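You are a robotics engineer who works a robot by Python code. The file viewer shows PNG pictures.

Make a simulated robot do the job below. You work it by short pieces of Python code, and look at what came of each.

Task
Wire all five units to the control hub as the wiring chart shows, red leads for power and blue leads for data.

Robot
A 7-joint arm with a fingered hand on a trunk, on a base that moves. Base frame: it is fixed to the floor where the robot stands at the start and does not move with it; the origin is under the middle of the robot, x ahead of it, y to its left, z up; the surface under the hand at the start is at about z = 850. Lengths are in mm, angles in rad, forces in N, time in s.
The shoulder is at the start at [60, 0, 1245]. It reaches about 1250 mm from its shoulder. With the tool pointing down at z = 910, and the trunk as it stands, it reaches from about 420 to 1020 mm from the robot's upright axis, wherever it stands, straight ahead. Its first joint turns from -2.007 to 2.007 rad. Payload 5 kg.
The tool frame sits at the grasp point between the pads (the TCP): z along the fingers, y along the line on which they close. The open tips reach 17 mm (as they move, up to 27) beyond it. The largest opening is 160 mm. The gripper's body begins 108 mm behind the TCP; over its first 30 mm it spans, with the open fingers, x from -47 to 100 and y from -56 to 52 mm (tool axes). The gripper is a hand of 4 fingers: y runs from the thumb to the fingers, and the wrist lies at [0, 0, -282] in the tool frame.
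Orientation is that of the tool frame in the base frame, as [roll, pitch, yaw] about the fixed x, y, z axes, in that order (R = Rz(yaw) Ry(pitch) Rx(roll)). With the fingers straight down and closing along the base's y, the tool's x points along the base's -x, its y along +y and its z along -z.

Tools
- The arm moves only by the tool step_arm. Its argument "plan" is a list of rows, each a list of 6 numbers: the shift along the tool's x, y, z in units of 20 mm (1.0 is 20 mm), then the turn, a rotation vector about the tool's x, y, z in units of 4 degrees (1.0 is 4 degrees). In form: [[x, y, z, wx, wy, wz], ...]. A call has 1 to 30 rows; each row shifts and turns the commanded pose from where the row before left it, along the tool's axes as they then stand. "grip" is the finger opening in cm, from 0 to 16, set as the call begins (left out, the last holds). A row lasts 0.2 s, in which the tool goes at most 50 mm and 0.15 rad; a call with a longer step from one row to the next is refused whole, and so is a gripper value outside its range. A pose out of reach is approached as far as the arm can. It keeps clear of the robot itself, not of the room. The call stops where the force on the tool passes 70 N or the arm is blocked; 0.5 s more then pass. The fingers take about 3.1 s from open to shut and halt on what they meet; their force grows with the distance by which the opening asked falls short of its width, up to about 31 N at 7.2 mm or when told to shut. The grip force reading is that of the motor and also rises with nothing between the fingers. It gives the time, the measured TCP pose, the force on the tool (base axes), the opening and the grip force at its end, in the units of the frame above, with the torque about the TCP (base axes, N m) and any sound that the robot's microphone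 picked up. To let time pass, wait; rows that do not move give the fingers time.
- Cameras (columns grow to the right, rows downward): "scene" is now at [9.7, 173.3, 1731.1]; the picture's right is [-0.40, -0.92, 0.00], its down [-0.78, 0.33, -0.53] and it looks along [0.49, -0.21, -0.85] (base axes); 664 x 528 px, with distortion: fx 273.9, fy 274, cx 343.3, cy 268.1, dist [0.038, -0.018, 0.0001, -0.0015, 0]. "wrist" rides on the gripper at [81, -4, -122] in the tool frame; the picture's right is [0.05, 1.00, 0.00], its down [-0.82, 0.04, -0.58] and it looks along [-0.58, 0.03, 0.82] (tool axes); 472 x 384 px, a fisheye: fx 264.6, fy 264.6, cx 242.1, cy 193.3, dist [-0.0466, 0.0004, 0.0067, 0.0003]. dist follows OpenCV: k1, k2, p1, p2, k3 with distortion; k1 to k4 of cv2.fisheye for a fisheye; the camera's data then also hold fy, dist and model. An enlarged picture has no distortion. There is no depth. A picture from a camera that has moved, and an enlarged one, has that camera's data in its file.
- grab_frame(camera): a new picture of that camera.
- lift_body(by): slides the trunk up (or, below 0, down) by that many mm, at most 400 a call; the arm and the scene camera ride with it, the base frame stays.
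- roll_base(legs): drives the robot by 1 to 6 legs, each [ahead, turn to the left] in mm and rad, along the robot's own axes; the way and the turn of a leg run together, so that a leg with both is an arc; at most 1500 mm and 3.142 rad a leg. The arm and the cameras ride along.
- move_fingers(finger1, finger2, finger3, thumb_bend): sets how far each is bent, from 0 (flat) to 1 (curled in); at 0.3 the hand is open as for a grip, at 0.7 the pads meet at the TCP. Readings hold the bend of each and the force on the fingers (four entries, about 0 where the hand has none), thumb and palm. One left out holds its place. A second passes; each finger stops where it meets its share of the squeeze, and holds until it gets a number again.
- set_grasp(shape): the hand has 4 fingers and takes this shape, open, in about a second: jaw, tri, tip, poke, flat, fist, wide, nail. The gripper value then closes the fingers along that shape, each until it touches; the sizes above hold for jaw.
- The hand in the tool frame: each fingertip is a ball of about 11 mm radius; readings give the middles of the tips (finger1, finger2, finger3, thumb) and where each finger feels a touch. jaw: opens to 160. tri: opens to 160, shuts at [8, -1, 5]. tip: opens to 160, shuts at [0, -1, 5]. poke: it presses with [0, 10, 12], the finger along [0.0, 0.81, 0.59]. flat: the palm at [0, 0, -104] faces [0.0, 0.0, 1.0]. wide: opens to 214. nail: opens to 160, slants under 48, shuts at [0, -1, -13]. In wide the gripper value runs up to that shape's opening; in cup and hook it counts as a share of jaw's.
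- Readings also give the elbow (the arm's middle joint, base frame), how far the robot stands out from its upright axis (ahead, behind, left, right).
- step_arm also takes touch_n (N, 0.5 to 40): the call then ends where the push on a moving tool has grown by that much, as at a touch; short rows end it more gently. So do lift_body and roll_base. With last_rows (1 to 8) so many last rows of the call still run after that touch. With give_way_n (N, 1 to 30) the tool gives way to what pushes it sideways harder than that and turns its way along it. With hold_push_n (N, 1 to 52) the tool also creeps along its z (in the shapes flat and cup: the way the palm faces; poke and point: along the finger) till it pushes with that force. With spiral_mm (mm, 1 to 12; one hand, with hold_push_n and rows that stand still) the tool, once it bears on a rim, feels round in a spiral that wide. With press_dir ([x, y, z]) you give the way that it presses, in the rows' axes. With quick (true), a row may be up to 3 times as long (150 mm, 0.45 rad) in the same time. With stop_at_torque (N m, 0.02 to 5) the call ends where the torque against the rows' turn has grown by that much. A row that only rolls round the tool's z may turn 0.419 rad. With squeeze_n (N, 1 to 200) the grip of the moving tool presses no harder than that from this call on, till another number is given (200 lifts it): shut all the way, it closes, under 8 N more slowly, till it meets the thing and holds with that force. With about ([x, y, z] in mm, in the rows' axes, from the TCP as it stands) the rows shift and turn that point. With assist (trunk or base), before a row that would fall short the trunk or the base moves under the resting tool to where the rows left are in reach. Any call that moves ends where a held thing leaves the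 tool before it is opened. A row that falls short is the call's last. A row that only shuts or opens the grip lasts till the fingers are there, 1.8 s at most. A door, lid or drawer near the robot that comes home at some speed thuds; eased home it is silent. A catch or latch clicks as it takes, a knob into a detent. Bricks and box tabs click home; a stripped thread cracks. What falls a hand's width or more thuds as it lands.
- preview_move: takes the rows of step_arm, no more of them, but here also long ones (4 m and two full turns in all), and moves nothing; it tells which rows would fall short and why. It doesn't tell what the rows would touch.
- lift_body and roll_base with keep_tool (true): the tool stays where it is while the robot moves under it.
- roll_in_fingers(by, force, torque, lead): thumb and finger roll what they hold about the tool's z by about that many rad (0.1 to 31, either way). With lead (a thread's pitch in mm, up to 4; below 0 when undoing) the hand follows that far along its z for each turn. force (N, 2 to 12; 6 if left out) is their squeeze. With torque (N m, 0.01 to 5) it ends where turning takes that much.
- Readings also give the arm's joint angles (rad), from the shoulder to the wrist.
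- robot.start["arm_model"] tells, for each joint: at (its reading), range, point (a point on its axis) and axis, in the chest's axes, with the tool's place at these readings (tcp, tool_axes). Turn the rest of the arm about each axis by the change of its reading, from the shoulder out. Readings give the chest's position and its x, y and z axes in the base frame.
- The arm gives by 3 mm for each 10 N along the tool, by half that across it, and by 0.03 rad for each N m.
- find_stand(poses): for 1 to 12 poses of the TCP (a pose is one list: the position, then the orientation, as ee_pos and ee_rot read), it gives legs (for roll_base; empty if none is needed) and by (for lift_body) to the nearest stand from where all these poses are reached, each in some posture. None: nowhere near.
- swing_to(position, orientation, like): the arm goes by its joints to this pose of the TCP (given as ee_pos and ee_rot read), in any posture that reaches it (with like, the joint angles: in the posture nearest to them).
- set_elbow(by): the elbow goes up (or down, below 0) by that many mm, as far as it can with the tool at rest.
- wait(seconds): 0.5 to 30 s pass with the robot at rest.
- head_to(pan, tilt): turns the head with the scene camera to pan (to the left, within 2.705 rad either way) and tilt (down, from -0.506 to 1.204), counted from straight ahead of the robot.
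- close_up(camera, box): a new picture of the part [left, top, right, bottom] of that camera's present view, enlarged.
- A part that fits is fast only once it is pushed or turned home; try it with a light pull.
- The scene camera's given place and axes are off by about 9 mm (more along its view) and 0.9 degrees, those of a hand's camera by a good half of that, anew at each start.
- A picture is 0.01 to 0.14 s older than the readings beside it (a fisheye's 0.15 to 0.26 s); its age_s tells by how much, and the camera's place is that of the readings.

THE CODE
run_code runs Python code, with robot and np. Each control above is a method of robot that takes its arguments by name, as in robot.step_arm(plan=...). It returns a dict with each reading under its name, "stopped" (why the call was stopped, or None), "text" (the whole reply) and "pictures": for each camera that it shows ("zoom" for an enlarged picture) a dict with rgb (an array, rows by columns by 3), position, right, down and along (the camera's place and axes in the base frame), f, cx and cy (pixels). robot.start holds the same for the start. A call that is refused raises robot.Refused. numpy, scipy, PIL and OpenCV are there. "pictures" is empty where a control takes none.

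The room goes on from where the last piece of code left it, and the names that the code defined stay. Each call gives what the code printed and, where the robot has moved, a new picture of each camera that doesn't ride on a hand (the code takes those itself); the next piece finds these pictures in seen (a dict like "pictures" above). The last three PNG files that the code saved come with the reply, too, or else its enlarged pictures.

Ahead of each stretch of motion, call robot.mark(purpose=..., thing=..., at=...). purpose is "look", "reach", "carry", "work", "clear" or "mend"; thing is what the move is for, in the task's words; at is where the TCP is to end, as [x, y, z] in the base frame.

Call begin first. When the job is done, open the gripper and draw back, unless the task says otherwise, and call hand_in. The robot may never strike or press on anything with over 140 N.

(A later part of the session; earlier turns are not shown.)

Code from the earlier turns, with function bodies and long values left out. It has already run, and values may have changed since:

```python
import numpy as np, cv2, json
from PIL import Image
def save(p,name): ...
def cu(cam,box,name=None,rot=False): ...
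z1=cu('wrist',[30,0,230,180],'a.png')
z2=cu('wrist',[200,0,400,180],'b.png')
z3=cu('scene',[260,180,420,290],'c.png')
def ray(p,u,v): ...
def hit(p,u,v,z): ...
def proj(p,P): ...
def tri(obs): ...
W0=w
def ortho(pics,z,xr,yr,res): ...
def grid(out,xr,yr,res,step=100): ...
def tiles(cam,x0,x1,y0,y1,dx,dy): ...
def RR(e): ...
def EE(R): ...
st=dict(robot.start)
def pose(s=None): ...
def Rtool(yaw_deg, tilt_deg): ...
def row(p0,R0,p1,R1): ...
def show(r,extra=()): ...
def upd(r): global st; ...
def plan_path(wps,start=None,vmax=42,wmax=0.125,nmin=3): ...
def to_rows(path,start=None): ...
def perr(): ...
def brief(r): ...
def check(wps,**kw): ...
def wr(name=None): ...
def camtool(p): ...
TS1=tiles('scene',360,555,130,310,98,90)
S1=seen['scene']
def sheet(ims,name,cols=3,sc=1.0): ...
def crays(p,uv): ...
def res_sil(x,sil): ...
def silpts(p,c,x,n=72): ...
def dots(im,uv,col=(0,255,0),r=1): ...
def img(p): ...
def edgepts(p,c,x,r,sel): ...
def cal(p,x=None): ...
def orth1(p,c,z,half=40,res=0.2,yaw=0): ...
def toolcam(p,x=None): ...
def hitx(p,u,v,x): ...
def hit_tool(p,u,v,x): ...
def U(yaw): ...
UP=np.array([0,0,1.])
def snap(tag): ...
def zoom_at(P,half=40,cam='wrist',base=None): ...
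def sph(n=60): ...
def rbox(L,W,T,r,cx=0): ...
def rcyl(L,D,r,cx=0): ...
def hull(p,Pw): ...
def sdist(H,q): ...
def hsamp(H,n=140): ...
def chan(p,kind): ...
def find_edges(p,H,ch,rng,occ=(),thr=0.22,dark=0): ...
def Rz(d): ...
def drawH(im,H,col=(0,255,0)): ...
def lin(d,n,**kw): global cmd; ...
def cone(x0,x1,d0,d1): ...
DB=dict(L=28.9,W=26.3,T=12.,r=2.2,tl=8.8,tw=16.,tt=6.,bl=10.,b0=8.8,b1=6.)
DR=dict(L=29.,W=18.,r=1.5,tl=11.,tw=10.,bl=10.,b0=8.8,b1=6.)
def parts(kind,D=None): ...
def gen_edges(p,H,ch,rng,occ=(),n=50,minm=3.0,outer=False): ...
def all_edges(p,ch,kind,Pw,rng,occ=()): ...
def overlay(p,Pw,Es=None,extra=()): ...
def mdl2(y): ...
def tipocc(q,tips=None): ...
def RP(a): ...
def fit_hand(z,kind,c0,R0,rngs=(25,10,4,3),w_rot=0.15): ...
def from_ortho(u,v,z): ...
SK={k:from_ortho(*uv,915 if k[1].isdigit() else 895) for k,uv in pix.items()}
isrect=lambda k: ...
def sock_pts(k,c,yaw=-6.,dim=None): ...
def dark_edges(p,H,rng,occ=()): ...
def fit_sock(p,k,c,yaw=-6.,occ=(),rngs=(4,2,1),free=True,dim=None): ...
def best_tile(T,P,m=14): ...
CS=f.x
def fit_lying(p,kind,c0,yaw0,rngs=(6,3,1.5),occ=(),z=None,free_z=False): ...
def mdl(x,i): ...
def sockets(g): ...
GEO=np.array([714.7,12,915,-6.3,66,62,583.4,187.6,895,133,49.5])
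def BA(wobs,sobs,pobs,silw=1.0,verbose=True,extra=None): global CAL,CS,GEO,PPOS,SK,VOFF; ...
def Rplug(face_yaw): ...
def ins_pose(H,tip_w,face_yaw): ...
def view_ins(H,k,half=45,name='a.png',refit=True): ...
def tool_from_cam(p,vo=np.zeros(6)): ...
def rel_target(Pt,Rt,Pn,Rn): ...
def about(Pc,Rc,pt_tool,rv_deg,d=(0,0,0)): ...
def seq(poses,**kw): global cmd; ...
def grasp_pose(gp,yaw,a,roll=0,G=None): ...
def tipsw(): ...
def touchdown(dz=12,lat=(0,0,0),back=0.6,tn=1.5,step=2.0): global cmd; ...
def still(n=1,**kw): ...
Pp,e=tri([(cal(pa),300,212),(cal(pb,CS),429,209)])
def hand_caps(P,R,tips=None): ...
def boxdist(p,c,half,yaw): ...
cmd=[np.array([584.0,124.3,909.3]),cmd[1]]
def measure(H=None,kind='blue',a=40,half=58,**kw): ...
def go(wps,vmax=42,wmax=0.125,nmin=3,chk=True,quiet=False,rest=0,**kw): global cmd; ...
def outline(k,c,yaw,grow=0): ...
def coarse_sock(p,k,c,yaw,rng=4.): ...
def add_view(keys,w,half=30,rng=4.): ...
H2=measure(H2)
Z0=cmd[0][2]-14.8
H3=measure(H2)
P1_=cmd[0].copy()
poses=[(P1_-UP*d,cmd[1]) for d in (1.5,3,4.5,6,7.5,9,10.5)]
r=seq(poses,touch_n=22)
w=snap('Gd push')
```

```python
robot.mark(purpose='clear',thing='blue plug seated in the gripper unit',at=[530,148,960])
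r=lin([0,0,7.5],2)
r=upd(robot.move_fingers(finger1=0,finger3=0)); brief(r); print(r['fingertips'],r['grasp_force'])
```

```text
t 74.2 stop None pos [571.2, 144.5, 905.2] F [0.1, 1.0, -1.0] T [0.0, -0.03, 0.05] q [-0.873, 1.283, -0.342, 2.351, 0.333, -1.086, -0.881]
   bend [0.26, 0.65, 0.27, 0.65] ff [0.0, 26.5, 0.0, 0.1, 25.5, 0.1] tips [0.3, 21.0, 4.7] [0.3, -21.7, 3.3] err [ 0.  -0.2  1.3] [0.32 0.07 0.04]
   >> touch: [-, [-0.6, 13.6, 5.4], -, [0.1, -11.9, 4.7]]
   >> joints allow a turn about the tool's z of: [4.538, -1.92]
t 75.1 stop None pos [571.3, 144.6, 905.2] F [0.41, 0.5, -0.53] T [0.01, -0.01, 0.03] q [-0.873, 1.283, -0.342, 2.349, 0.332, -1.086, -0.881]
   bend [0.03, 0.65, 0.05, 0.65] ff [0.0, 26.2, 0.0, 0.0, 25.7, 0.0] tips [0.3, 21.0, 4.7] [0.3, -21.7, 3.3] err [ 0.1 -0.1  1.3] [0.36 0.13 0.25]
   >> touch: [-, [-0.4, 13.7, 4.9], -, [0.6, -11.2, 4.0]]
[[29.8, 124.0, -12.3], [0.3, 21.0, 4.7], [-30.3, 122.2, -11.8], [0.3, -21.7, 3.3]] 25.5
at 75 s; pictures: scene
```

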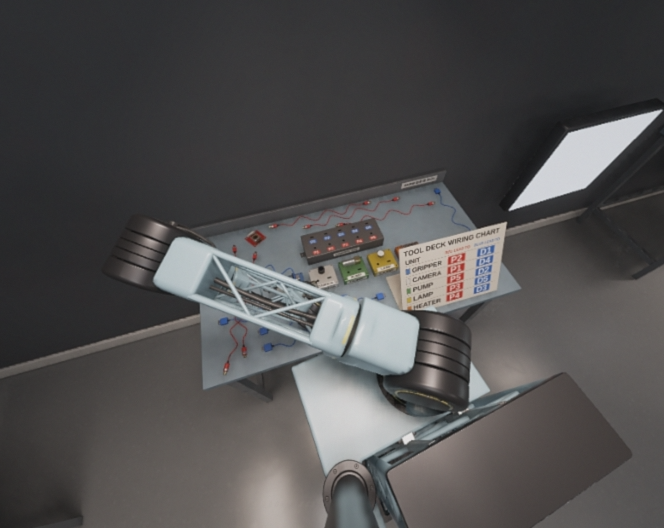

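```python
r=upd(robot.move_fingers(finger2=0.605,thumb_bend=0.605)); brief(r)
r=go([(cmd[0]-cmd[1][:,2]*45+UP*12,cmd[1])],vmax=22)
w=snap('after Gd'); S=robot.grab_frame(camera='scene')['pictures']['scene']
def scene_fit(c0,yaw0,kind='blue',z=None,half=16):
    S=cal(robot.grab_frame(camera='scene')['pictures']['scene'],CS)
    zz=zoom_at(np.r_[c0[:2],857 if z is None else z],half,'scene',base=S); r=fit_lying(cal(zz,CS),kind,c0,yaw0,rngs=(12,6,3,1.5),z=z)
    if r: print(kind,r['c'],round(r['yaw'],1),round(r['rms'],2),r['n'])
    return r,zz
def topview(name='b.png',xr=(280,1040),yr=(-780,580),res=1.0,z=856):
    S=robot.grab_frame(camera='scene')['pictures']['scene']; Sc=cal(S,CS)
    uv=proj(Sc,[[x,y,z] for x in xr for y in yr]); x0,y0=np.maximum(uv.min(0),4); x1,y1=np.minimum(uv.max(0),[660,524]); T=[]
    nx=int(np.ceil((x1-x0)/115)); ny=int(np.ceil((y1-y0)/90))
    for j in range(ny):
        for i in range(nx):
            T.append(cal(cu('scene',[int(x0+(x1-x0)*i/nx-3),int(y0+(y1-y0)*j/ny-3),int(x0+(x1-x0)*(i+1)/nx+4),int(y0+(y1-y0)*(j+1)/ny+4)]),CS))
    o=ortho([Sc]+T,z,xr,yr,res); Image.fromarray(grid(o,xr,yr,res)).save(name); return T
sheet([w,zoom_at(SK['Gd']+15*UP,50,base=cal(w))],'a.png',2); T=topview()
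```

```text
t 76.2 stop None pos [571.2, 144.5, 905.3] F [0.13, 0.42, 0.2] T [0.0, 0.01, 0.01] q [-0.873, 1.283, -0.342, 2.349, 0.333, -1.084, -0.881]
   bend [0.0, 0.6, 0.01, 0.59] ff [0.1, 0.0, 0.0, 0.0, 0.0, 0.0] tips [-0.3, 31.0, 6.2] [-0.1, -33.3, 4.3] err [ 0.  -0.2  1.4] [0.32 0.07 0.15]
t 77.5 stop None pos [535.6, 145.0, 948.8] F [0.5, -0.2, 0.4] T [-0.02, 0.07, -0.02] q [-0.913, 1.203, -0.337, 2.468, 0.349, -1.114, -0.874]
   bend [0.0, 0.6, 0.01, 0.59] ff [0.0, 0.0, 0.1, 0.1, 0.0, 0.0] tips [-0.3, 31.0, 6.2] [-0.1, -33.3, 4.3] err [-1.83 -0.43  3.17] [0.4  0.18 0.18]
   >> joints allow a turn about the tool's z of: [4.887, -2.269]
at 77 s; pictures: scene, a.png, b.png
```

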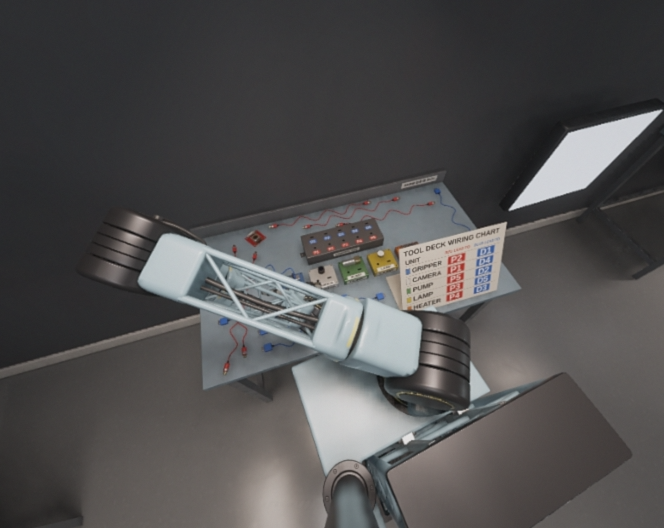

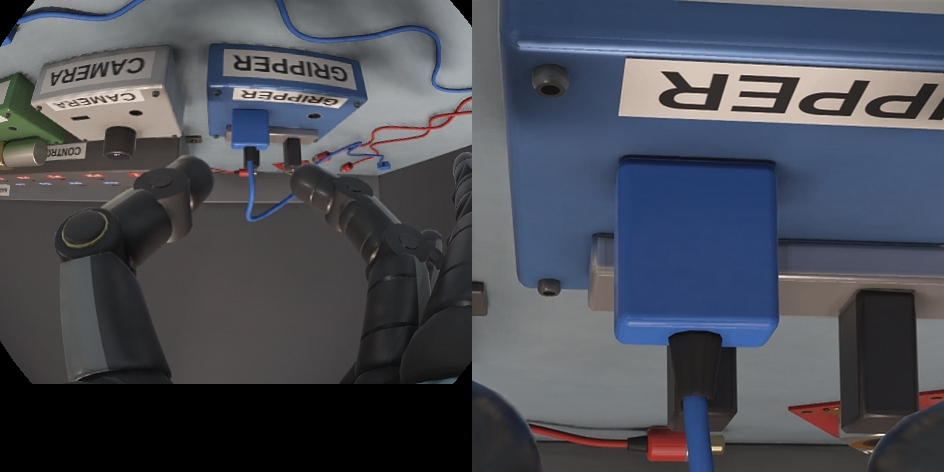

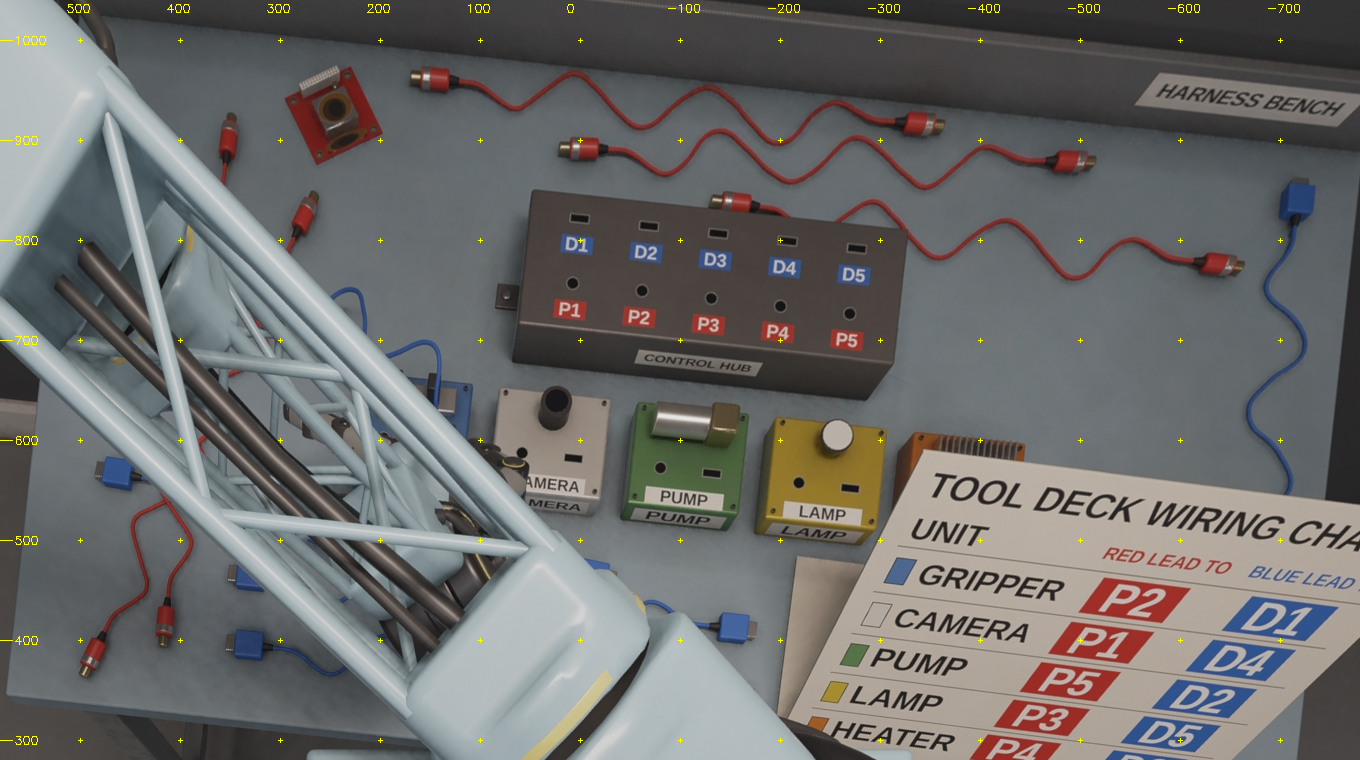

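```python
Sc=cal(S,CS); c0=hit(Sc,216.5,258.5,858); print(c0)
print('chart TL',tri([(cal(S1,CS),407.8,219.5),(Sc,*proj(Sc,[590,-345,856])[0])]))
XB=lambda y:984+0.1086*y
robot.mark(purpose='reach',thing='other plug of the gripper unit blue lead',at=[float(c0[0]),float(c0[1]),868])
cmd=[pose()[0],cmd[1]]
Pg,Rg=grasp_pose(c0*[1,1,0]+[0,0,864],45,50,0)
wps=[(np.array([610,235,1035.]),Rtool(130,0)),(Pg+[-25,-25,95],Rtool(50,42)),(Pg+55*UP,Rg)]
print(check(wps),[p_ for k,j,p_,r_ in hand_caps(Pg,Rg) if k==0][-1])
r=upd(robot.move_fingers(finger3=1))
r=go(wps,rest=1)
w=snap('B1f hover'); a=zoom_at(c0,45,base=cal(w)); sheet([w,a],'a.png',2)
```

```text
[880.15 435.54 858.  ]
chart TL (array([ 440.16, -211.02, 1122.4 ]), [0.71, 0.71])
every row is in reach [971.1  348.3  900.96]
t 84.5 stop None pos [879.4, 433.4, 921.1] F [0.8, 0.2, 1.1] T [-0.02, -0.02, -0.02] q [0.23, 1.609, 1.03, 1.454, 0.569, -0.386, -0.276]
   bend [0.0, 0.6, 1.0, 0.59] ff [0.0, 0.0, 0.1, 0.1, 0.0, 0.1] tips [-0.3, 31.0, 6.2] [-0.1, -33.3, 4.3] err [ 1.96  0.85 -1.27] [ 0.17  0.54 -0.  ]
   >> joints allow a turn about the tool's z of: [0.873, -5.934]
at 84 s; pictures: scene, a.png
```

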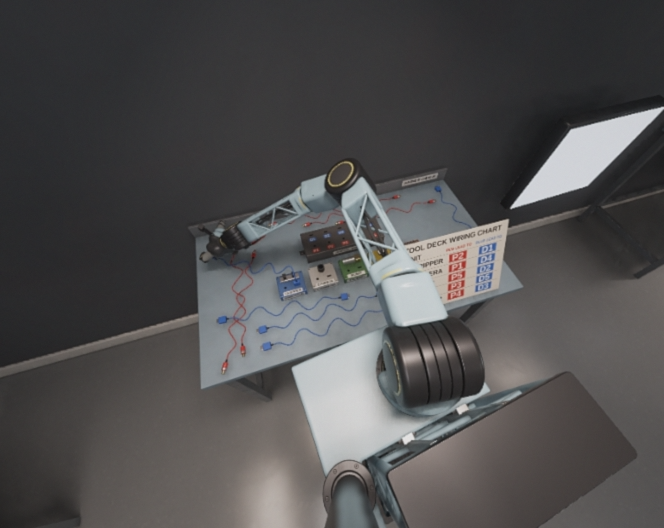

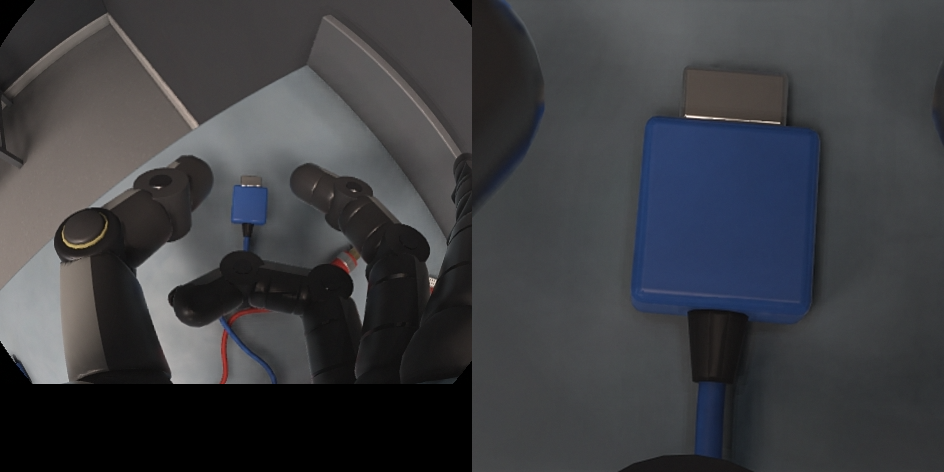

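```python
def lying_from_wrist(c0,yaw0,kind='blue',z=None,half=45,**kw):
    w=snap('lying'); zc=850+(DB['T'] if kind=='blue' else DR['W'])/2 if z is None else z
    a=zoom_at(np.r_[c0[:2],zc],half,base=cal(w)); L=fit_lying(cal(a),kind,c0,yaw0,rngs=(12,6,3,1.5),z=zc,occ=tipocc(toolcam(a)),**kw)
    Pt,Rt=tool_from_cam(w); L['off']=Pt-cmd[0]; L['w']=w
    print(kind,L['c'],round(L['yaw'],1),'rms',round(L['rms'],2),L['n'],'cam-cmd',L['off'],'read-cmd',pose()[0]-cmd[0]); return L
DB['T']=13.2
L=lying_from_wrist(hit(cal(w),250,203,862),45); L=lying_from_wrist(L['c'],L['yaw'],free_z=True); sheet([L['im']],'a.png')
r=upd(robot.move_fingers(finger2=0.635)); brief(r)
```

```text
blue [883.3  435.66 856.6 ] 42.3 rms 0.25 127 cam-cmd [ 1.    2.04 -0.2 ] read-cmd [ 1.96  0.85 -1.27]
blue [883.4  435.71 856.11] 42.3 rms 0.11 127 cam-cmd [ 1.    2.04 -0.2 ] read-cmd [ 1.96  0.85 -1.27]
t 85.3 stop None pos [879.0, 433.3, 920.8] F [-0.16, 0.21, 0.09] T [0.0, 0.02, 0.0] q [0.23, 1.611, 1.031, 1.454, 0.567, -0.387, -0.276]
   bend [0.0, 0.63, 1.0, 0.59] ff [0.0, 0.0, 0.0, 0.0, 0.0, 0.1] tips [0.3, 24.9, 5.9] [-0.1, -33.3, 4.3] err [ 1.56  0.75 -1.57] [0.18 0.48 0.01]
at 85 s; pictures: scene, a.png
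```

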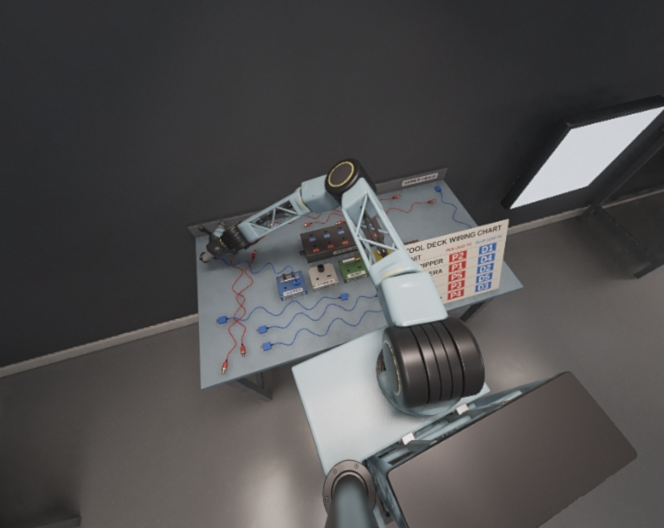

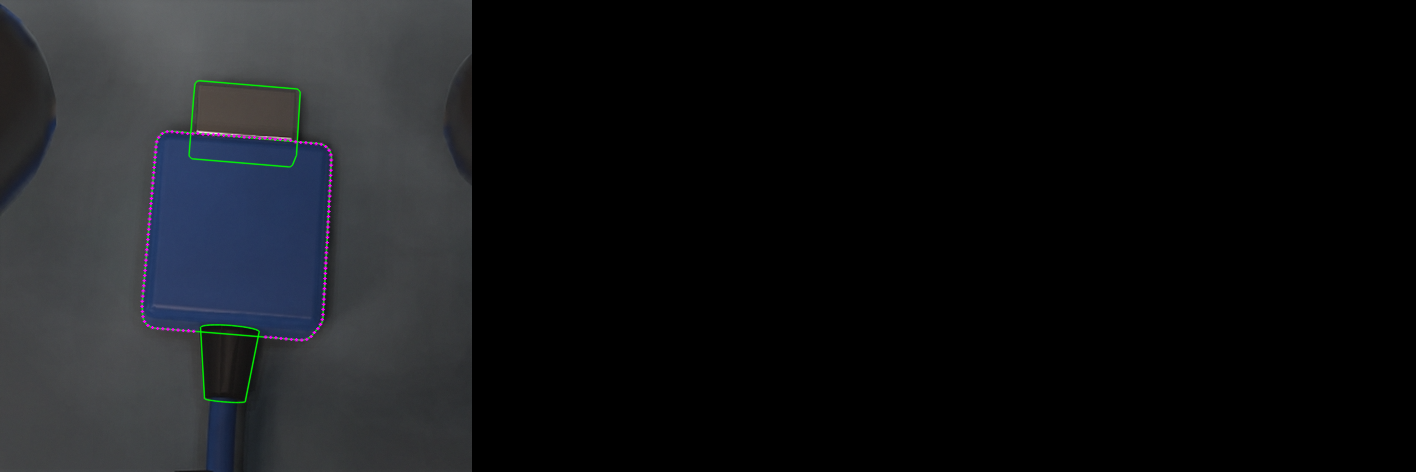

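```python
def pick_pose(L,a,kind='blue',back=4.,gap=2.5,zs=850.):
    t=np.array(st['fingertips']); hw=(DB if kind=='blue' else DR)['W']/2
    yc=t[1][1]-8.7-hw-gap; yt=yc+gap-hw-10.2; ar=np.radians(a)
    nf=t[1][2]*np.cos(ar)+5.7*np.sin(ar)+13.5*np.cos(ar); nt=4.5*np.cos(ar)+7.7*np.sin(ar)+13.6*np.cos(ar)
    roll=np.degrees((nt-nf)/(t[1][1]-yt))-perr()[1]@U(L['yaw'])
    Gt=np.array([0,yc,(t[1][2]+4.5)/2]); hc=(nt+nf)/2-Gt[2]*np.cos(ar)
    gp=L['c']*[1,1,0]-back*U(L['yaw'])+[0,0,zs+hc]
    P,R=grasp_pose(gp,L['yaw'],a,roll,Gt); return P-L['off']*[1,1,0],R
Pg,Rg=pick_pose(L,50); print(Pg)
r=go([(Pg+5*UP,Rg)],vmax=16)
r=touchdown(10,back=0.3,step=1.5,tn=2.0); print(tipsw()-[0,0,850])
w=snap('x'); sheet([cu('wrist',[195,128,305,238]),zoom_at(pose()[0],14,'scene',base=cal(robot.grab_frame(camera='scene')['pictures']['scene'],CS))],'a.png',2)
```

```text
[876.04 428.8  867.19]
t 86.8 stop None pos [876.8, 429.4, 871.2] F [0.4, 0.8, -0.2] T [-0.01, -0.03, -0.04] q [0.236, 1.717, 1.056, 1.405, 0.461, -0.421, -0.241]
   bend [0.0, 0.63, 1.0, 0.59] ff [0.1, 0.0, 0.0, 0.1, 0.0, 0.0] tips [0.3, 24.9, 5.9] [-0.1, -33.3, 4.3] err [ 0.76  0.6  -0.99] [0.27 0.13 0.25]
   >> joints allow a turn about the tool's z of: [0.524, -5.934]
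t 88.8 stop None pos [876.9, 429.2, 867.8] F [-0.1, 0.5, -0.2] T [0.05, 0.01, -0.02] q [0.234, 1.723, 1.054, 1.401, 0.456, -0.419, -0.239]
   bend [0.0, 0.63, 1.0, 0.59] ff [0.0, 0.1, 0.0, 0.0, 0.0, 0.1] tips [0.3, 24.9, 5.9] [0.2, -34.2, 2.2] err [0. 0. 0.] [0.27 0.13 0.25]
   >> joints allow a turn about the tool's z of: [0.698, -5.934]
   >> a touch in row 4; it went on from row 8
[[967.14 340.72  49.81]
 [897.19 414.09  13.93]
 [815.57 407.57  28.78]
 [855.09 455.62  16.97]]
at 89 s; pictures: scene, a.png
```

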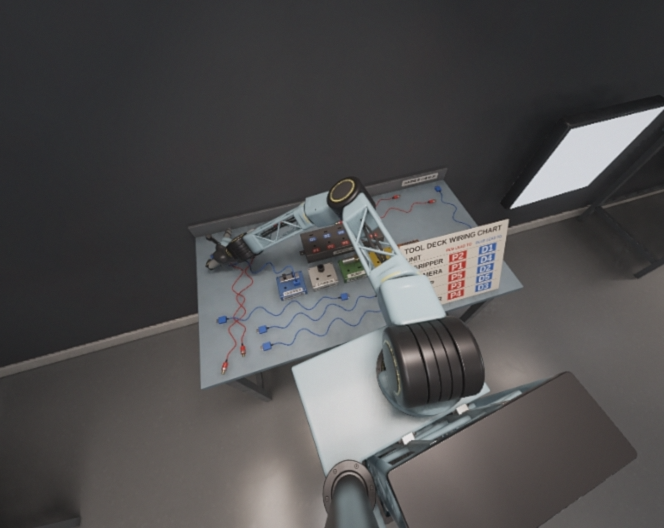

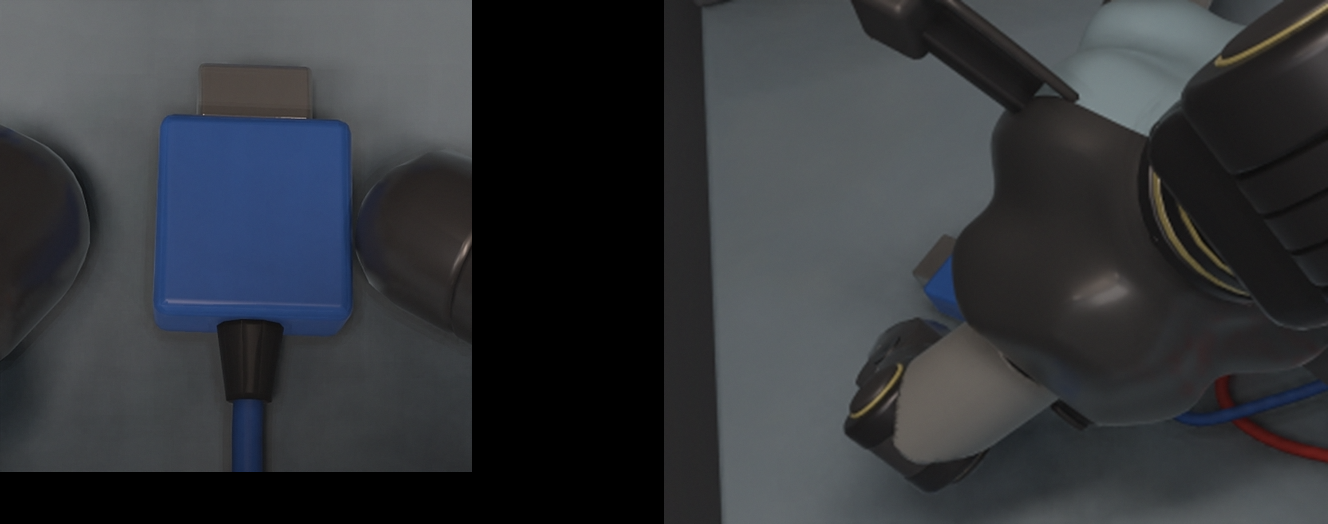

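```python
def grip_report(a):
    t=np.array(st['fingertips']); P,R=pose(); tc=st.get('touch')
    out=[]
    for i in (1,3):
        if tc is not None and tc[i] is not None and not isinstance(tc[i],str):
            d=R@(np.array(tc[i])-t[i]); out.append((np.round(np.array(tc[i]),1).tolist(),round(float(np.degrees(np.arcsin(-d[2]/np.linalg.norm(d)))),1)))
    print('contacts/tilt',out,'forces',st['finger forces'][1],st['finger forces'][4],'span',round(t[1][1]-t[3][1],1))
r=upd(robot.move_fingers(finger2=0.8,thumb_bend=0.8)); brief(r); print(r.get('touch')); grip_report(50); print(tipsw()-[0,0,850])
H=measure(a=50); sheet([H['z'],H['im']],'a.png',2)
```

```text
t 89.9 stop None pos [876.6, 430.5, 868.8] F [-0.53, 0.19, 1.02] T [-0.06, -0.01, 0.0] q [0.234, 1.721, 1.056, 1.403, 0.456, -0.421, -0.239]
   bend [0.0, 0.6, 1.0, 0.67] ff [0.1, 16.9, 0.0, 0.0, 18.8, 0.0] tips [0.0, 31.4, 7.8] [0.2, -12.0, -1.7] err [-0.3  1.3  1. ] [0.24 0.11 0.32]
   >> touch: [-, [-2.1, 22.2, 6.3], -, [1.1, -3.3, 1.6]]
[None, [-2.1, 22.2, 6.3], None, [1.1, -3.3, 1.6]]
contacts/tilt [([-2.1, 22.2, 6.3], 3.2), ([1.1, -3.3, 1.6], 9.4)] forces 16.9 18.8 span 43.4
[[966.94 342.14  50.89]
 [902.23 411.5   13.42]
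 [815.29 408.8   29.76]
 [867.62 438.52  20.19]]
in hand: c [-4.77  8.92 10.56] tip [ 9.25  1.92 27.4 ] pitch a 50.2 side -17.7 roll 11.9 rms 0.71 [72, 21, 29]
   grip in plug frame [-3.02  1.17  8.49]
at 90 s; pictures: scene, a.png
```

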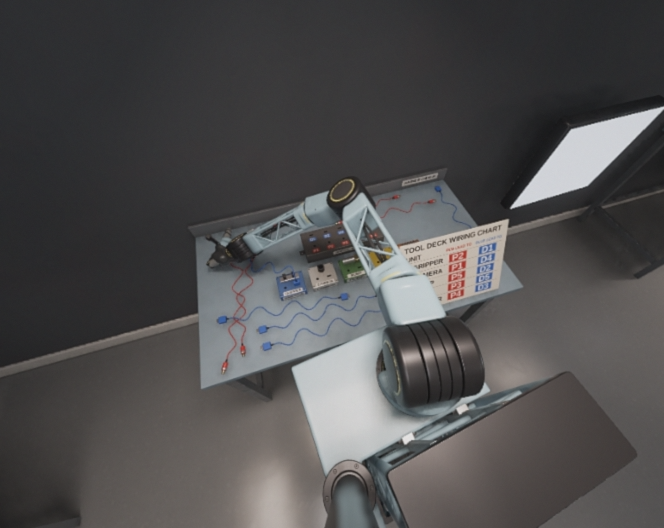

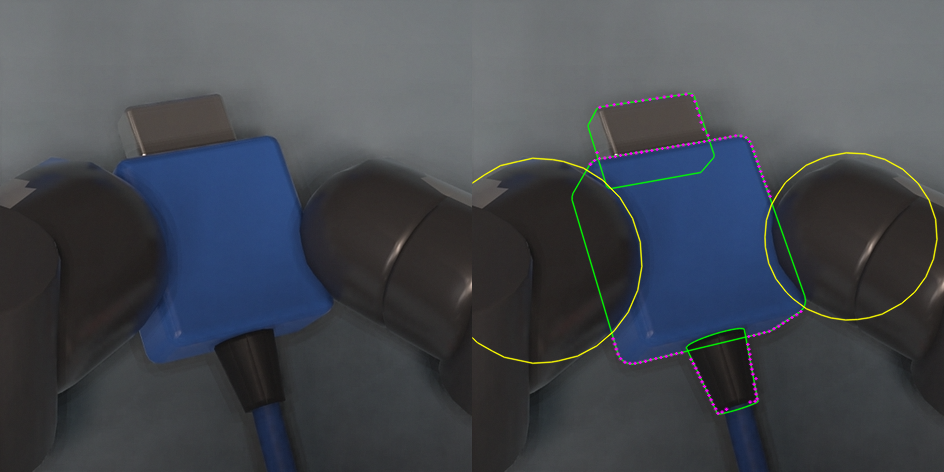

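```python
H2=measure(H); t=np.array(st['fingertips'])
for i in (1,3): print(H2['R'].T@(t[i]-H2['c']),H2['R'].T@(np.array(st['touch'][i])-H2['c']))
sheet([H2['z'],H2['im']],'a.png',2)
```

```text
in hand: c [-4.8   8.94 10.61] tip [ 9.24  1.95 27.43] pitch a 50.2 side -17.7 roll 12.1 rms 0.66 [72, 22, 29]
   grip in plug frame [-3.01  1.23  8.54]
[ -5.95 -19.95  10.1 ] [ -5.53 -10.8    7.38]
[ 0.42 23.89  6.65] [ 0.73 14.57  7.28]
at 90 s; pictures: a.png
```

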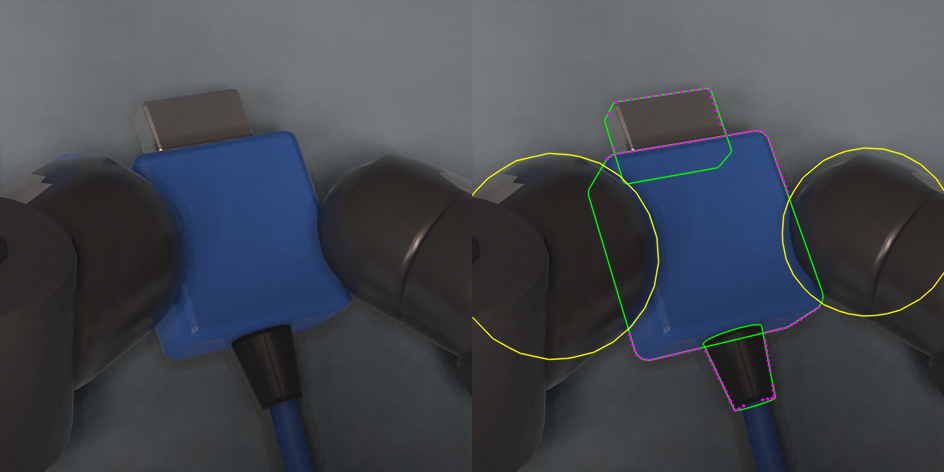

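```python
robot.mark(purpose='mend',thing='skewed pinch on the blue plug',at=[877,429,868])
r=upd(robot.move_fingers(thumb_bend=0.635)); brief(r); grip_report(50); print(tipsw()-[0,0,850])
H=measure(a=50,rngs=(30,12,4,3)); sheet([H['z'],H['im']],'a.png',2)
```

```text
t 91.2 stop None pos [876.5, 429.4, 868.1] F [-0.18, 0.44, 2.23] T [-0.03, -0.05, 0.02] q [0.234, 1.723, 1.056, 1.401, 0.454, -0.421, -0.239]
   bend [0.0, 0.6, 1.0, 0.62] ff [0.0, 1.9, 0.0, 0.0, 0.0, 0.0] tips [0.0, 31.4, 7.8] [0.0, -20.3, -1.2] err [-0.4  0.2  0.3] [0.47 0.01 0.34]
   >> touch: [-, [-5.9, 30.6, 20.6], -, -]
contacts/tilt [([-5.9, 30.6, 20.6], 64.1)] forces 1.9 0.0 span 51.7
[[966.81 340.94  49.99]
 [902.14 410.43  12.69]
 [815.18 407.64  28.87]
 [862.07 443.69  19.15]]
in hand: c [-5.95  6.88 12.86] tip [ 8.35  1.15 29.95] pitch a 50.1 side -14.4 roll -1.1 rms 0.55 [105, 23, 28]
   grip in plug frame [-3.27  1.18 10.72]
at 91 s; pictures: scene, a.png
```

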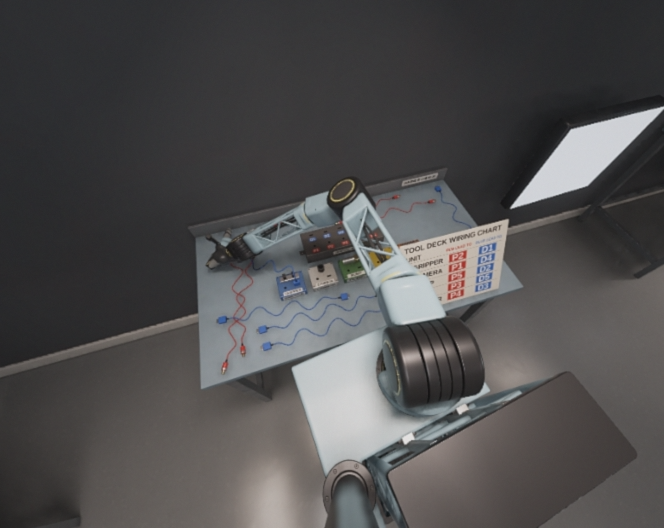

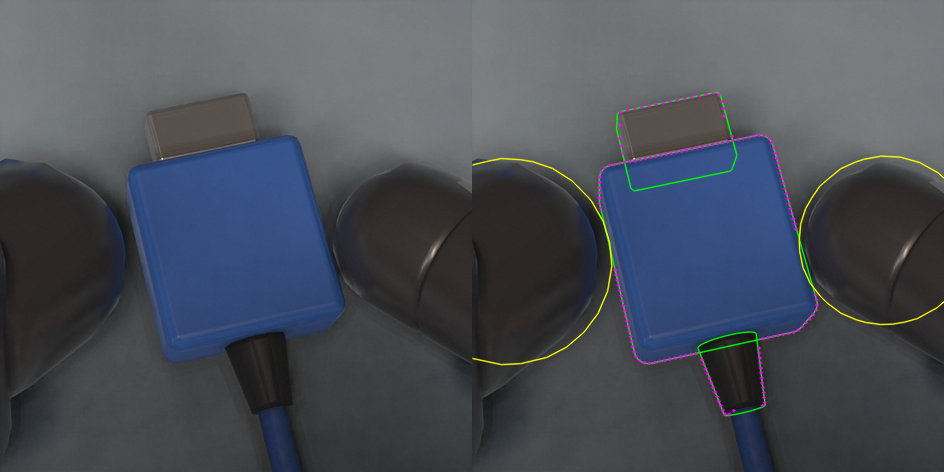

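```python
r=upd(robot.move_fingers(finger2=0.605,thumb_bend=0.57)); brief(r)
L=lying_from_wrist(pose()[0]+pose()[1]@H['c'],56)
Pg,Rg=grasp_pose(L['c']*[1,1,0]-4*U(L['yaw'])+[0,0,864],L['yaw'],50,0,np.array([0,0,5.]))
r=go([(Pg+13*UP-L['off']*[1,1,0],Rg)],vmax=10,wmax=0.09)
r=upd(robot.move_fingers(thumb_bend=0.638)); brief(r)
L=lying_from_wrist(L['c'],L['yaw']); sheet([L['im'],cu('wrist',[170,110,330,270])],'a.png',2)
```

```text
t 92.0 stop None pos [877.1, 428.9, 866.4] F [0.17, 0.02, 0.14] T [0.01, -0.03, -0.04] q [0.234, 1.723, 1.054, 1.401, 0.456, -0.419, -0.239]
   bend [0.0, 0.6, 1.0, 0.56] ff [0.1, 0.0, 0.0, 0.0, 0.0, 0.0] tips [-0.3, 30.5, 5.7] [0.5, -40.1, 5.2] err [ 0.2 -0.3 -1.4] [0.29 0.16 0.35]
blue [883.15 427.92 856.59] 56.8 rms 0.59 111 cam-cmd [-2.55 -0.36  0.26] read-cmd [ 0.2 -0.3 -1.4]
t 93.5 stop None pos [882.6, 422.1, 879.2] F [0.2, 0.0, -1.3] T [-0.03, 0.02, 0.01] q [0.192, 1.595, 0.881, 1.325, 0.546, -0.072, -0.316]
   bend [0.0, 0.6, 1.0, 0.56] ff [0.0, 0.0, 0.1, 0.0, 0.1, 0.1] tips [-0.3, 30.5, 5.7] [0.5, -40.1, 5.2] err [ 1.19  0.37 -1.01] [ 0.22  0.19 -0.13]
   >> joints allow a turn about the tool's z of: [2.094, -5.76]
t 94.3 stop None pos [882.6, 421.9, 879.2] F [0.11, -0.08, 0.18] T [-0.02, -0.03, -0.03] q [0.192, 1.593, 0.88, 1.326, 0.546, -0.072, -0.314]
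   bend [0.0, 0.6, 1.0, 0.62] ff [0.0, 0.0, 0.0, 0.0, 0.1, 0.1] tips [-0.3, 30.5, 5.7] [-0.1, -26.9, 3.6] err [ 1.19  0.17 -1.01] [ 0.22  0.19 -0.13]
blue [883.94 428.39 856.6 ] 56.6 rms 0.34 119 cam-cmd [-0.95 -0.65 -0.27] read-cmd [ 1.19  0.17 -1.01]
at 94 s; pictures: scene, a.png
```

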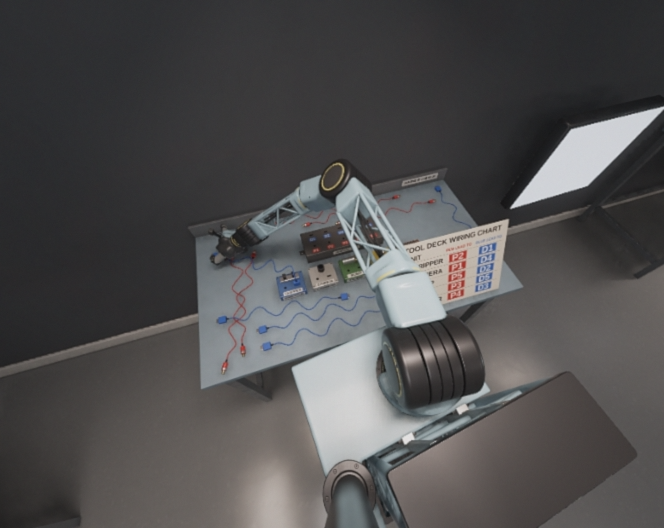

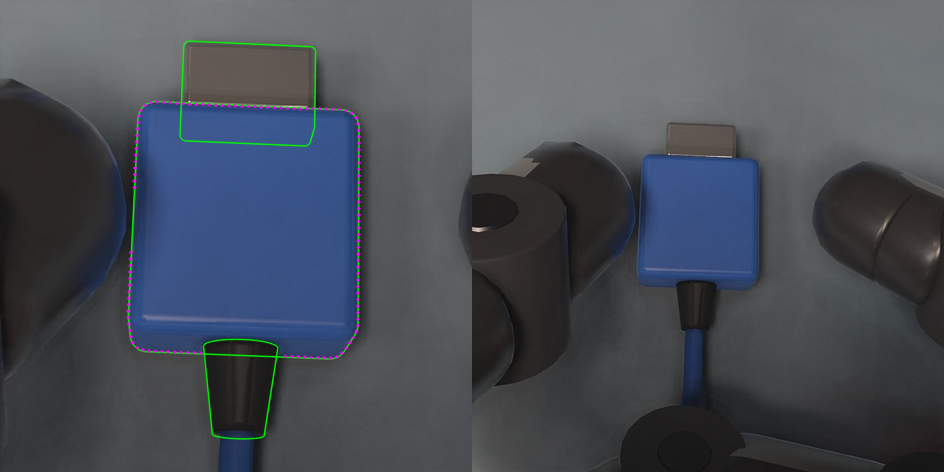

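```python
def pick_pose2(L,a,kind='blue',back=4.,gap=2.5,zs=850.):
    t=np.array(st['fingertips']); hw=(DB if kind=='blue' else DR)['W']/2
    yc=t[3][1]+10.2+hw+gap; yf=yc-gap+hw+8.7; ar=np.radians(a)
    nf=4.4*np.cos(ar)+5.7*np.sin(ar)+13.5*np.cos(ar); nt=4.1*np.cos(ar)+7.7*np.sin(ar)+13.6*np.cos(ar)
    roll=np.degrees((nt-nf)/(yf-t[3][1]))-perr()[1]@U(L['yaw'])
    Gt=np.array([0,yc,4.3]); hc=(nt+nf)/2-Gt[2]*np.cos(ar)
    gp=L['c']*[1,1,0]-back*U(L['yaw'])+[0,0,zs+hc]
    P,R=grasp_pose(gp,L['yaw'],a,roll,Gt); return P-L['off']*[1,1,0],R
robot.mark(purpose='reach',thing='other plug of the gripper unit blue lead',at=[882,422,867])
Pg,Rg=pick_pose2(L,50); print(Pg)
r=go([(Pg+6*UP,Rg)],vmax=10,nmin=1)
r=touchdown(10,back=-1.0,step=1.5,tn=2.0); print(tipsw()-[0,0,850])
r=upd(robot.move_fingers(finger2=0.85)); brief(r); grip_report(50); print(tipsw()-[0,0,850])
H=measure(a=50); sheet([H['z'],H['im']],'a.png',2)
```

```text
[881.94 422.25 866.54]
t 95.3 stop None pos [882.3, 423.4, 871.7] F [-0.1, -0.3, 0.1] T [-0.04, 0.06, -0.01] q [0.185, 1.606, 0.873, 1.302, 0.555, -0.042, -0.307]
   bend [0.0, 0.6, 1.0, 0.62] ff [0.0, 0.0, 0.8, 0.0, 0.0, 0.0] tips [-0.3, 30.5, 5.7] [-0.1, -26.9, 3.6] err [ 0.36  1.15 -0.84] [ 0.23 -0.05  0.05]
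   >> touch: [-, -, [-39.2, 40.8, -40.1], -]
   >> joints allow a turn about the tool's z of: [2.443, -5.76]
t 97.0 stop None pos [881.0, 421.7, 871.2] F [-1.0, 0.5, 1.6] T [-0.13, -0.03, -0.01] q [0.185, 1.606, 0.873, 1.302, 0.553, -0.042, -0.307]
   bend [0.0, 0.6, 1.0, 0.62] ff [0.1, 0.0, 1.8, 0.0, 0.0, 0.0] tips [-0.3, 30.5, 5.7] [-0.1, -26.9, 3.6] err [0. 0. 0.] [0.14 0.02 0.16]
   >> touch: [-, -, [-38.6, 41.9, -41.2], -]
   >> joints allow a turn about the tool's z of: [2.443, -5.76]
   >> a touch in row 2; it went on from row 8
[[990.62 357.85  51.27]
 [908.71 408.57  16.46]
 [827.2  386.24  32.12]
 [859.92 438.72  19.57]]
t 98.5 stop None pos [883.3, 422.2, 871.4] F [0.45, 0.0, 1.51] T [-0.01, 0.03, 0.02] q [0.182, 1.6, 0.864, 1.299, 0.562, -0.03, -0.3]
   bend [0.0, 0.72, 1.0, 0.63] ff [0.0, 10.0, 0.0, 0.0, 8.7, 0.0] tips [-0.2, 9.8, -0.7] [1.3, -28.2, 4.4] err [2.3 0.5 0.2] [0.43 0.53 0.18]
   >> touch: [-, [-3.5, 4.8, 10.6], -, [-5.6, -21.0, 9.6]]
contacts/tilt [([-3.5, 4.8, 10.6], 48.5), ([-5.6, -21.0, 9.6], 52.3)] forces 10.0 8.7 span 38.0
[[993.2  358.23  50.16]
 [891.14 416.28  21.32]
 [829.12 385.34  32.98]
 [861.96 441.18  20.65]]
in hand: c [-8.37 -7.31 15.84] tip [ 6.52 -4.76 33.18] pitch a 49.4 side 6.4 roll -4.4 rms 0.69 [66, 27, 19]
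   grip in plug frame [-4.89 -0.67 15.87]
at 99 s; pictures: scene, a.png
```

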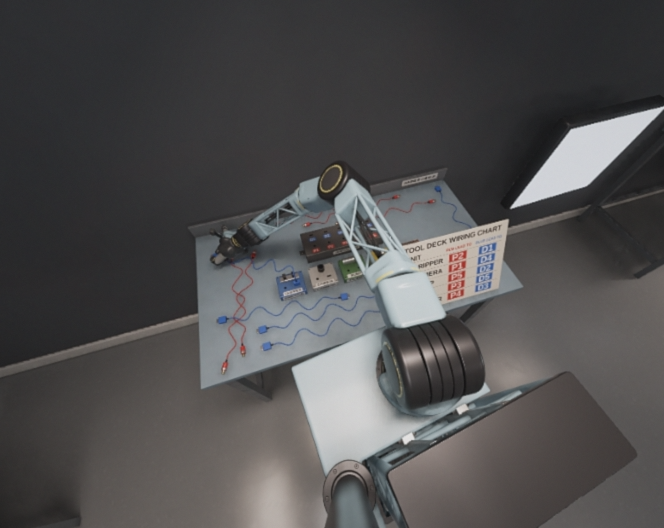

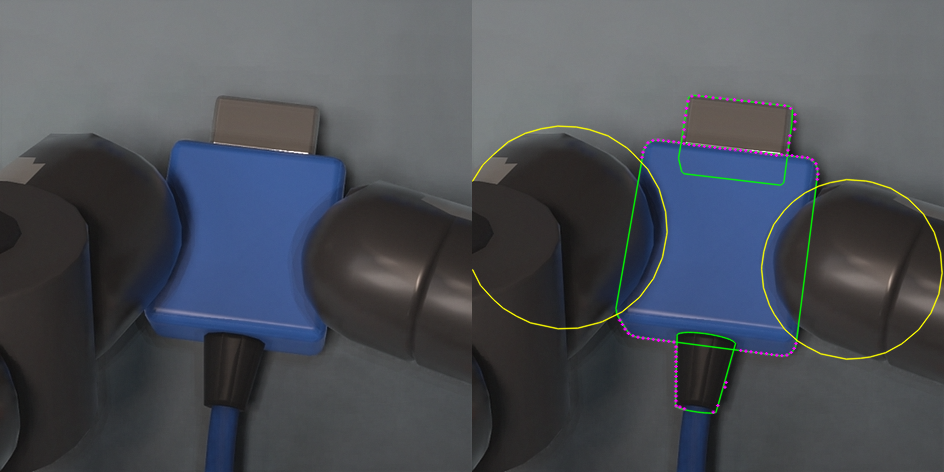

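```python
robot.mark(purpose='mend',thing='pinch on the blue plug stood too high',at=[884,425,905])
r=upd(robot.move_fingers(finger2=0.6,thumb_bend=0.6)); brief(r)
cmd=[pose()[0],cmd[1]]
r=go([(cmd[0]+[0,0,58],Rtool(52,40))],vmax=18)
r=go([(cmd[0]+[0,0,1],Rtool(50,40))],vmax=18,grip=3.4,rest=6); print(r['fingertips'],r['opening'])
w=snap('x'); L=lying_from_wrist(L['c'],52); sheet([w,L['im']],'a.png',2)
```

```text
t 99.8 stop None pos [882.2, 422.2, 870.1] F [-0.09, -0.1, 0.78] T [0.02, -0.02, 0.01] q [0.18, 1.602, 0.864, 1.297, 0.562, -0.031, -0.3]
   bend [0.0, 0.61, 1.0, 0.6] ff [0.0, 0.0, 0.0, 0.0, 0.0, 0.0] tips [0.4, 30.0, 5.7] [-0.6, -32.2, 5.6] err [ 1.2  0.5 -1.1] [0.39 0.47 0.15]
t 101.3 stop None pos [882.8, 421.3, 928.9] F [-0.2, 0.3, -0.3] T [0.04, -0.02, 0.0] q [-0.058, 1.297, 0.51, 1.363, 0.82, 0.016, -0.075]
   bend [0.0, 0.6, 1.0, 0.6] ff [0.0, 0.1, 0.0, 0.1, 0.1, 0.0] tips [0.4, 30.0, 5.7] [-0.2, -32.8, 4.1] err [ 0.6 -0.9  0.8] [0.31 0.4  0.17]
   >> joints allow a turn about the tool's z of: [5.061, -6.283]
t 103.1 stop None pos [881.9, 421.9, 930.4] F [-0.16, -0.02, 0.21] T [0.01, 0.0, -0.01] q [-0.058, 1.295, 0.518, 1.374, 0.831, -0.019, -0.063]
   bend [0.02, 0.62, 0.02, 0.61] ff [0.0, 0.1, 0.0, 0.1, 0.0, 0.0] tips [-0.4, 27.8, 5.6] [-0.1, -29.6, 3.5] err [-0.3 -0.3  1.3] [0.15 0.37 0.39]
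   >> joints allow a turn about the tool's z of: [4.189, -6.109]
[[30.0, 123.3, -13.5], [-0.4, 27.8, 5.6], [-29.1, 124.3, -15.0], [-0.1, -29.6, 3.5]] 34.3
blue [878.11 431.41 856.6 ] 52.6 rms 0.18 108 cam-cmd [-1.64  0.36  1.51] read-cmd [-0.3 -0.3  1.3]
at 103 s; pictures: scene, a.png
```

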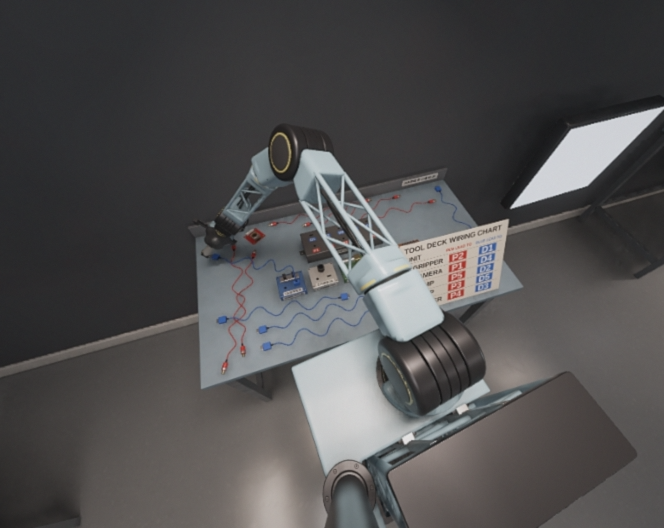

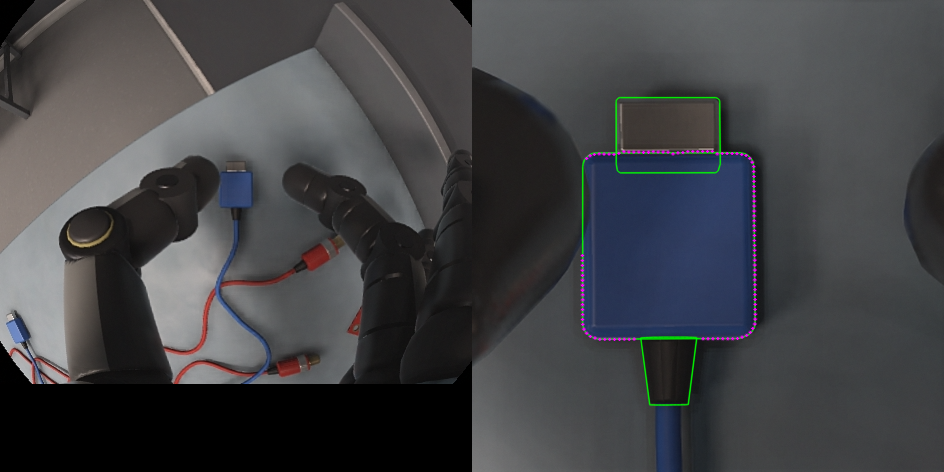

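```python
lens=tri([(cal(z2),158,260),(cal(z3,CS),240,316)]); bulb=tri([(cal(z1),347,327),(cal(z3,CS),517,245)]); pblk=tri([(cal(z1),423,343),(cal(z3,CS),404,266)])
print(lens,bulb,pblk)
def fo(u,v,z):
    P=np.array([1080-v,600-u,858.]); uv=proj(W0,P)[0]; return hit(cal(W0),*uv,z)
hc=np.array([fo(*uv,911.5) for uv in [(530,241),(941,283),(925,431),(514,387)]]); YA=GEO[3]; print((hc-SK['P3'])@Rz(YA))
uc=np.array([fo(*uv,887.1) for uv in [(506,446),(621,458),(609,562),(495,551)]]); print((uc-(SK['Cp']+SK['Cd'])/2)@Rz(YA))
for n,P_,k in (('lens',lens[0],'C'),('bulb',bulb[0],'L'),('pblk',pblk[0],'U'),('post',Pp,'G')): print(n,(P_-(SK[k+'p']+SK[k+'d'])/2)@Rz(YA))
print('fins',(np.array([fo(*uv,902) for uv in [(975,504),(1058,513),(1055,543),(972,535)]])-(SK['Hp']+SK['Hd'])/2)@Rz(YA))
print('motor',(np.array([fo(*uv,900) for uv in [(664,470),(754,478),(752,510),(662,502)]])-(SK['Up']+SK['Ud'])/2)@Rz(YA))
print('chart base',[fo(*uv,851) for uv in [(817,602),(1242,656)]], 'board',[fo(*uv,853) for uv in [(301,137),(367,106),(399,172),(332,204)]])
TS2=TS1
print('chart',hit(cal(S1,CS),530,190.5,1122),hit(cal(S1,CS),516,272,852),hit(cal(S1,CS),412,298,852))
pb=cu('scene',[380,150,500,245]); pa=cu('scene',[180,200,300,295]); sheet([pa,pb],'a.png',2)
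print('backsplash top', tri([(cal(S1,CS),454,146),(cal(robot.grab_frame(camera='scene')['pictures']['scene'],CS),443,170)]))
```

```text
(array([605.01,  30.98, 906.42]), [0.2, 0.2]) (array([ 576.09, -236.2 ,  905.78]), [0.47, 0.47]) (array([ 589.8 , -124.38,  915.57]), [0.55, 0.55])
[[  84.52  177.26   -0.02]
 [  85.88 -178.98   -0.02]
 [ -42.16 -179.39   -0.02]
 [ -42.37  177.46   -0.02]]
[[ 60.23  50.15  -0.03]
 [ 60.64 -56.12  -0.03]
 [-35.46 -55.51  -0.03]
 [-36.81  49.84  -0.03]]
lens [37.96 -2.01 19.29]
bulb [38.05 -0.77 18.65]
pblk [ 39.61 -23.12  28.44]
post [ 39.84 -20.16  34.03]
fins [[ 51.9   33.19  14.87]
 [ 51.9  -40.15  14.87]
 [ 25.33 -40.47  14.87]
 [ 24.43  32.78  14.87]]
motor [[ 52.4   39.08  12.87]
 [ 53.95 -41.19  12.87]
 [ 25.49 -42.53  12.87]
 [ 23.91  37.76  12.87]]
chart base [array([ 483.62, -219.06,  851.  ]), array([ 430.7 , -638.87,  851.  ])] board [array([945.09, 293.63, 853.  ]), array([975.48, 227.87, 853.  ]), array([910.08, 196.12, 853.  ]), array([878.63, 262.85, 853.  ])]
chart [ 386.2  -619.13 1122.  ] [ 240.21 -612.8   852.  ] [ 303.05 -206.53  852.  ]
backsplash top (array([ 862.54, -736.86,  949.13]), [4.95, 4.95])
at 103 s; pictures: a.png
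```

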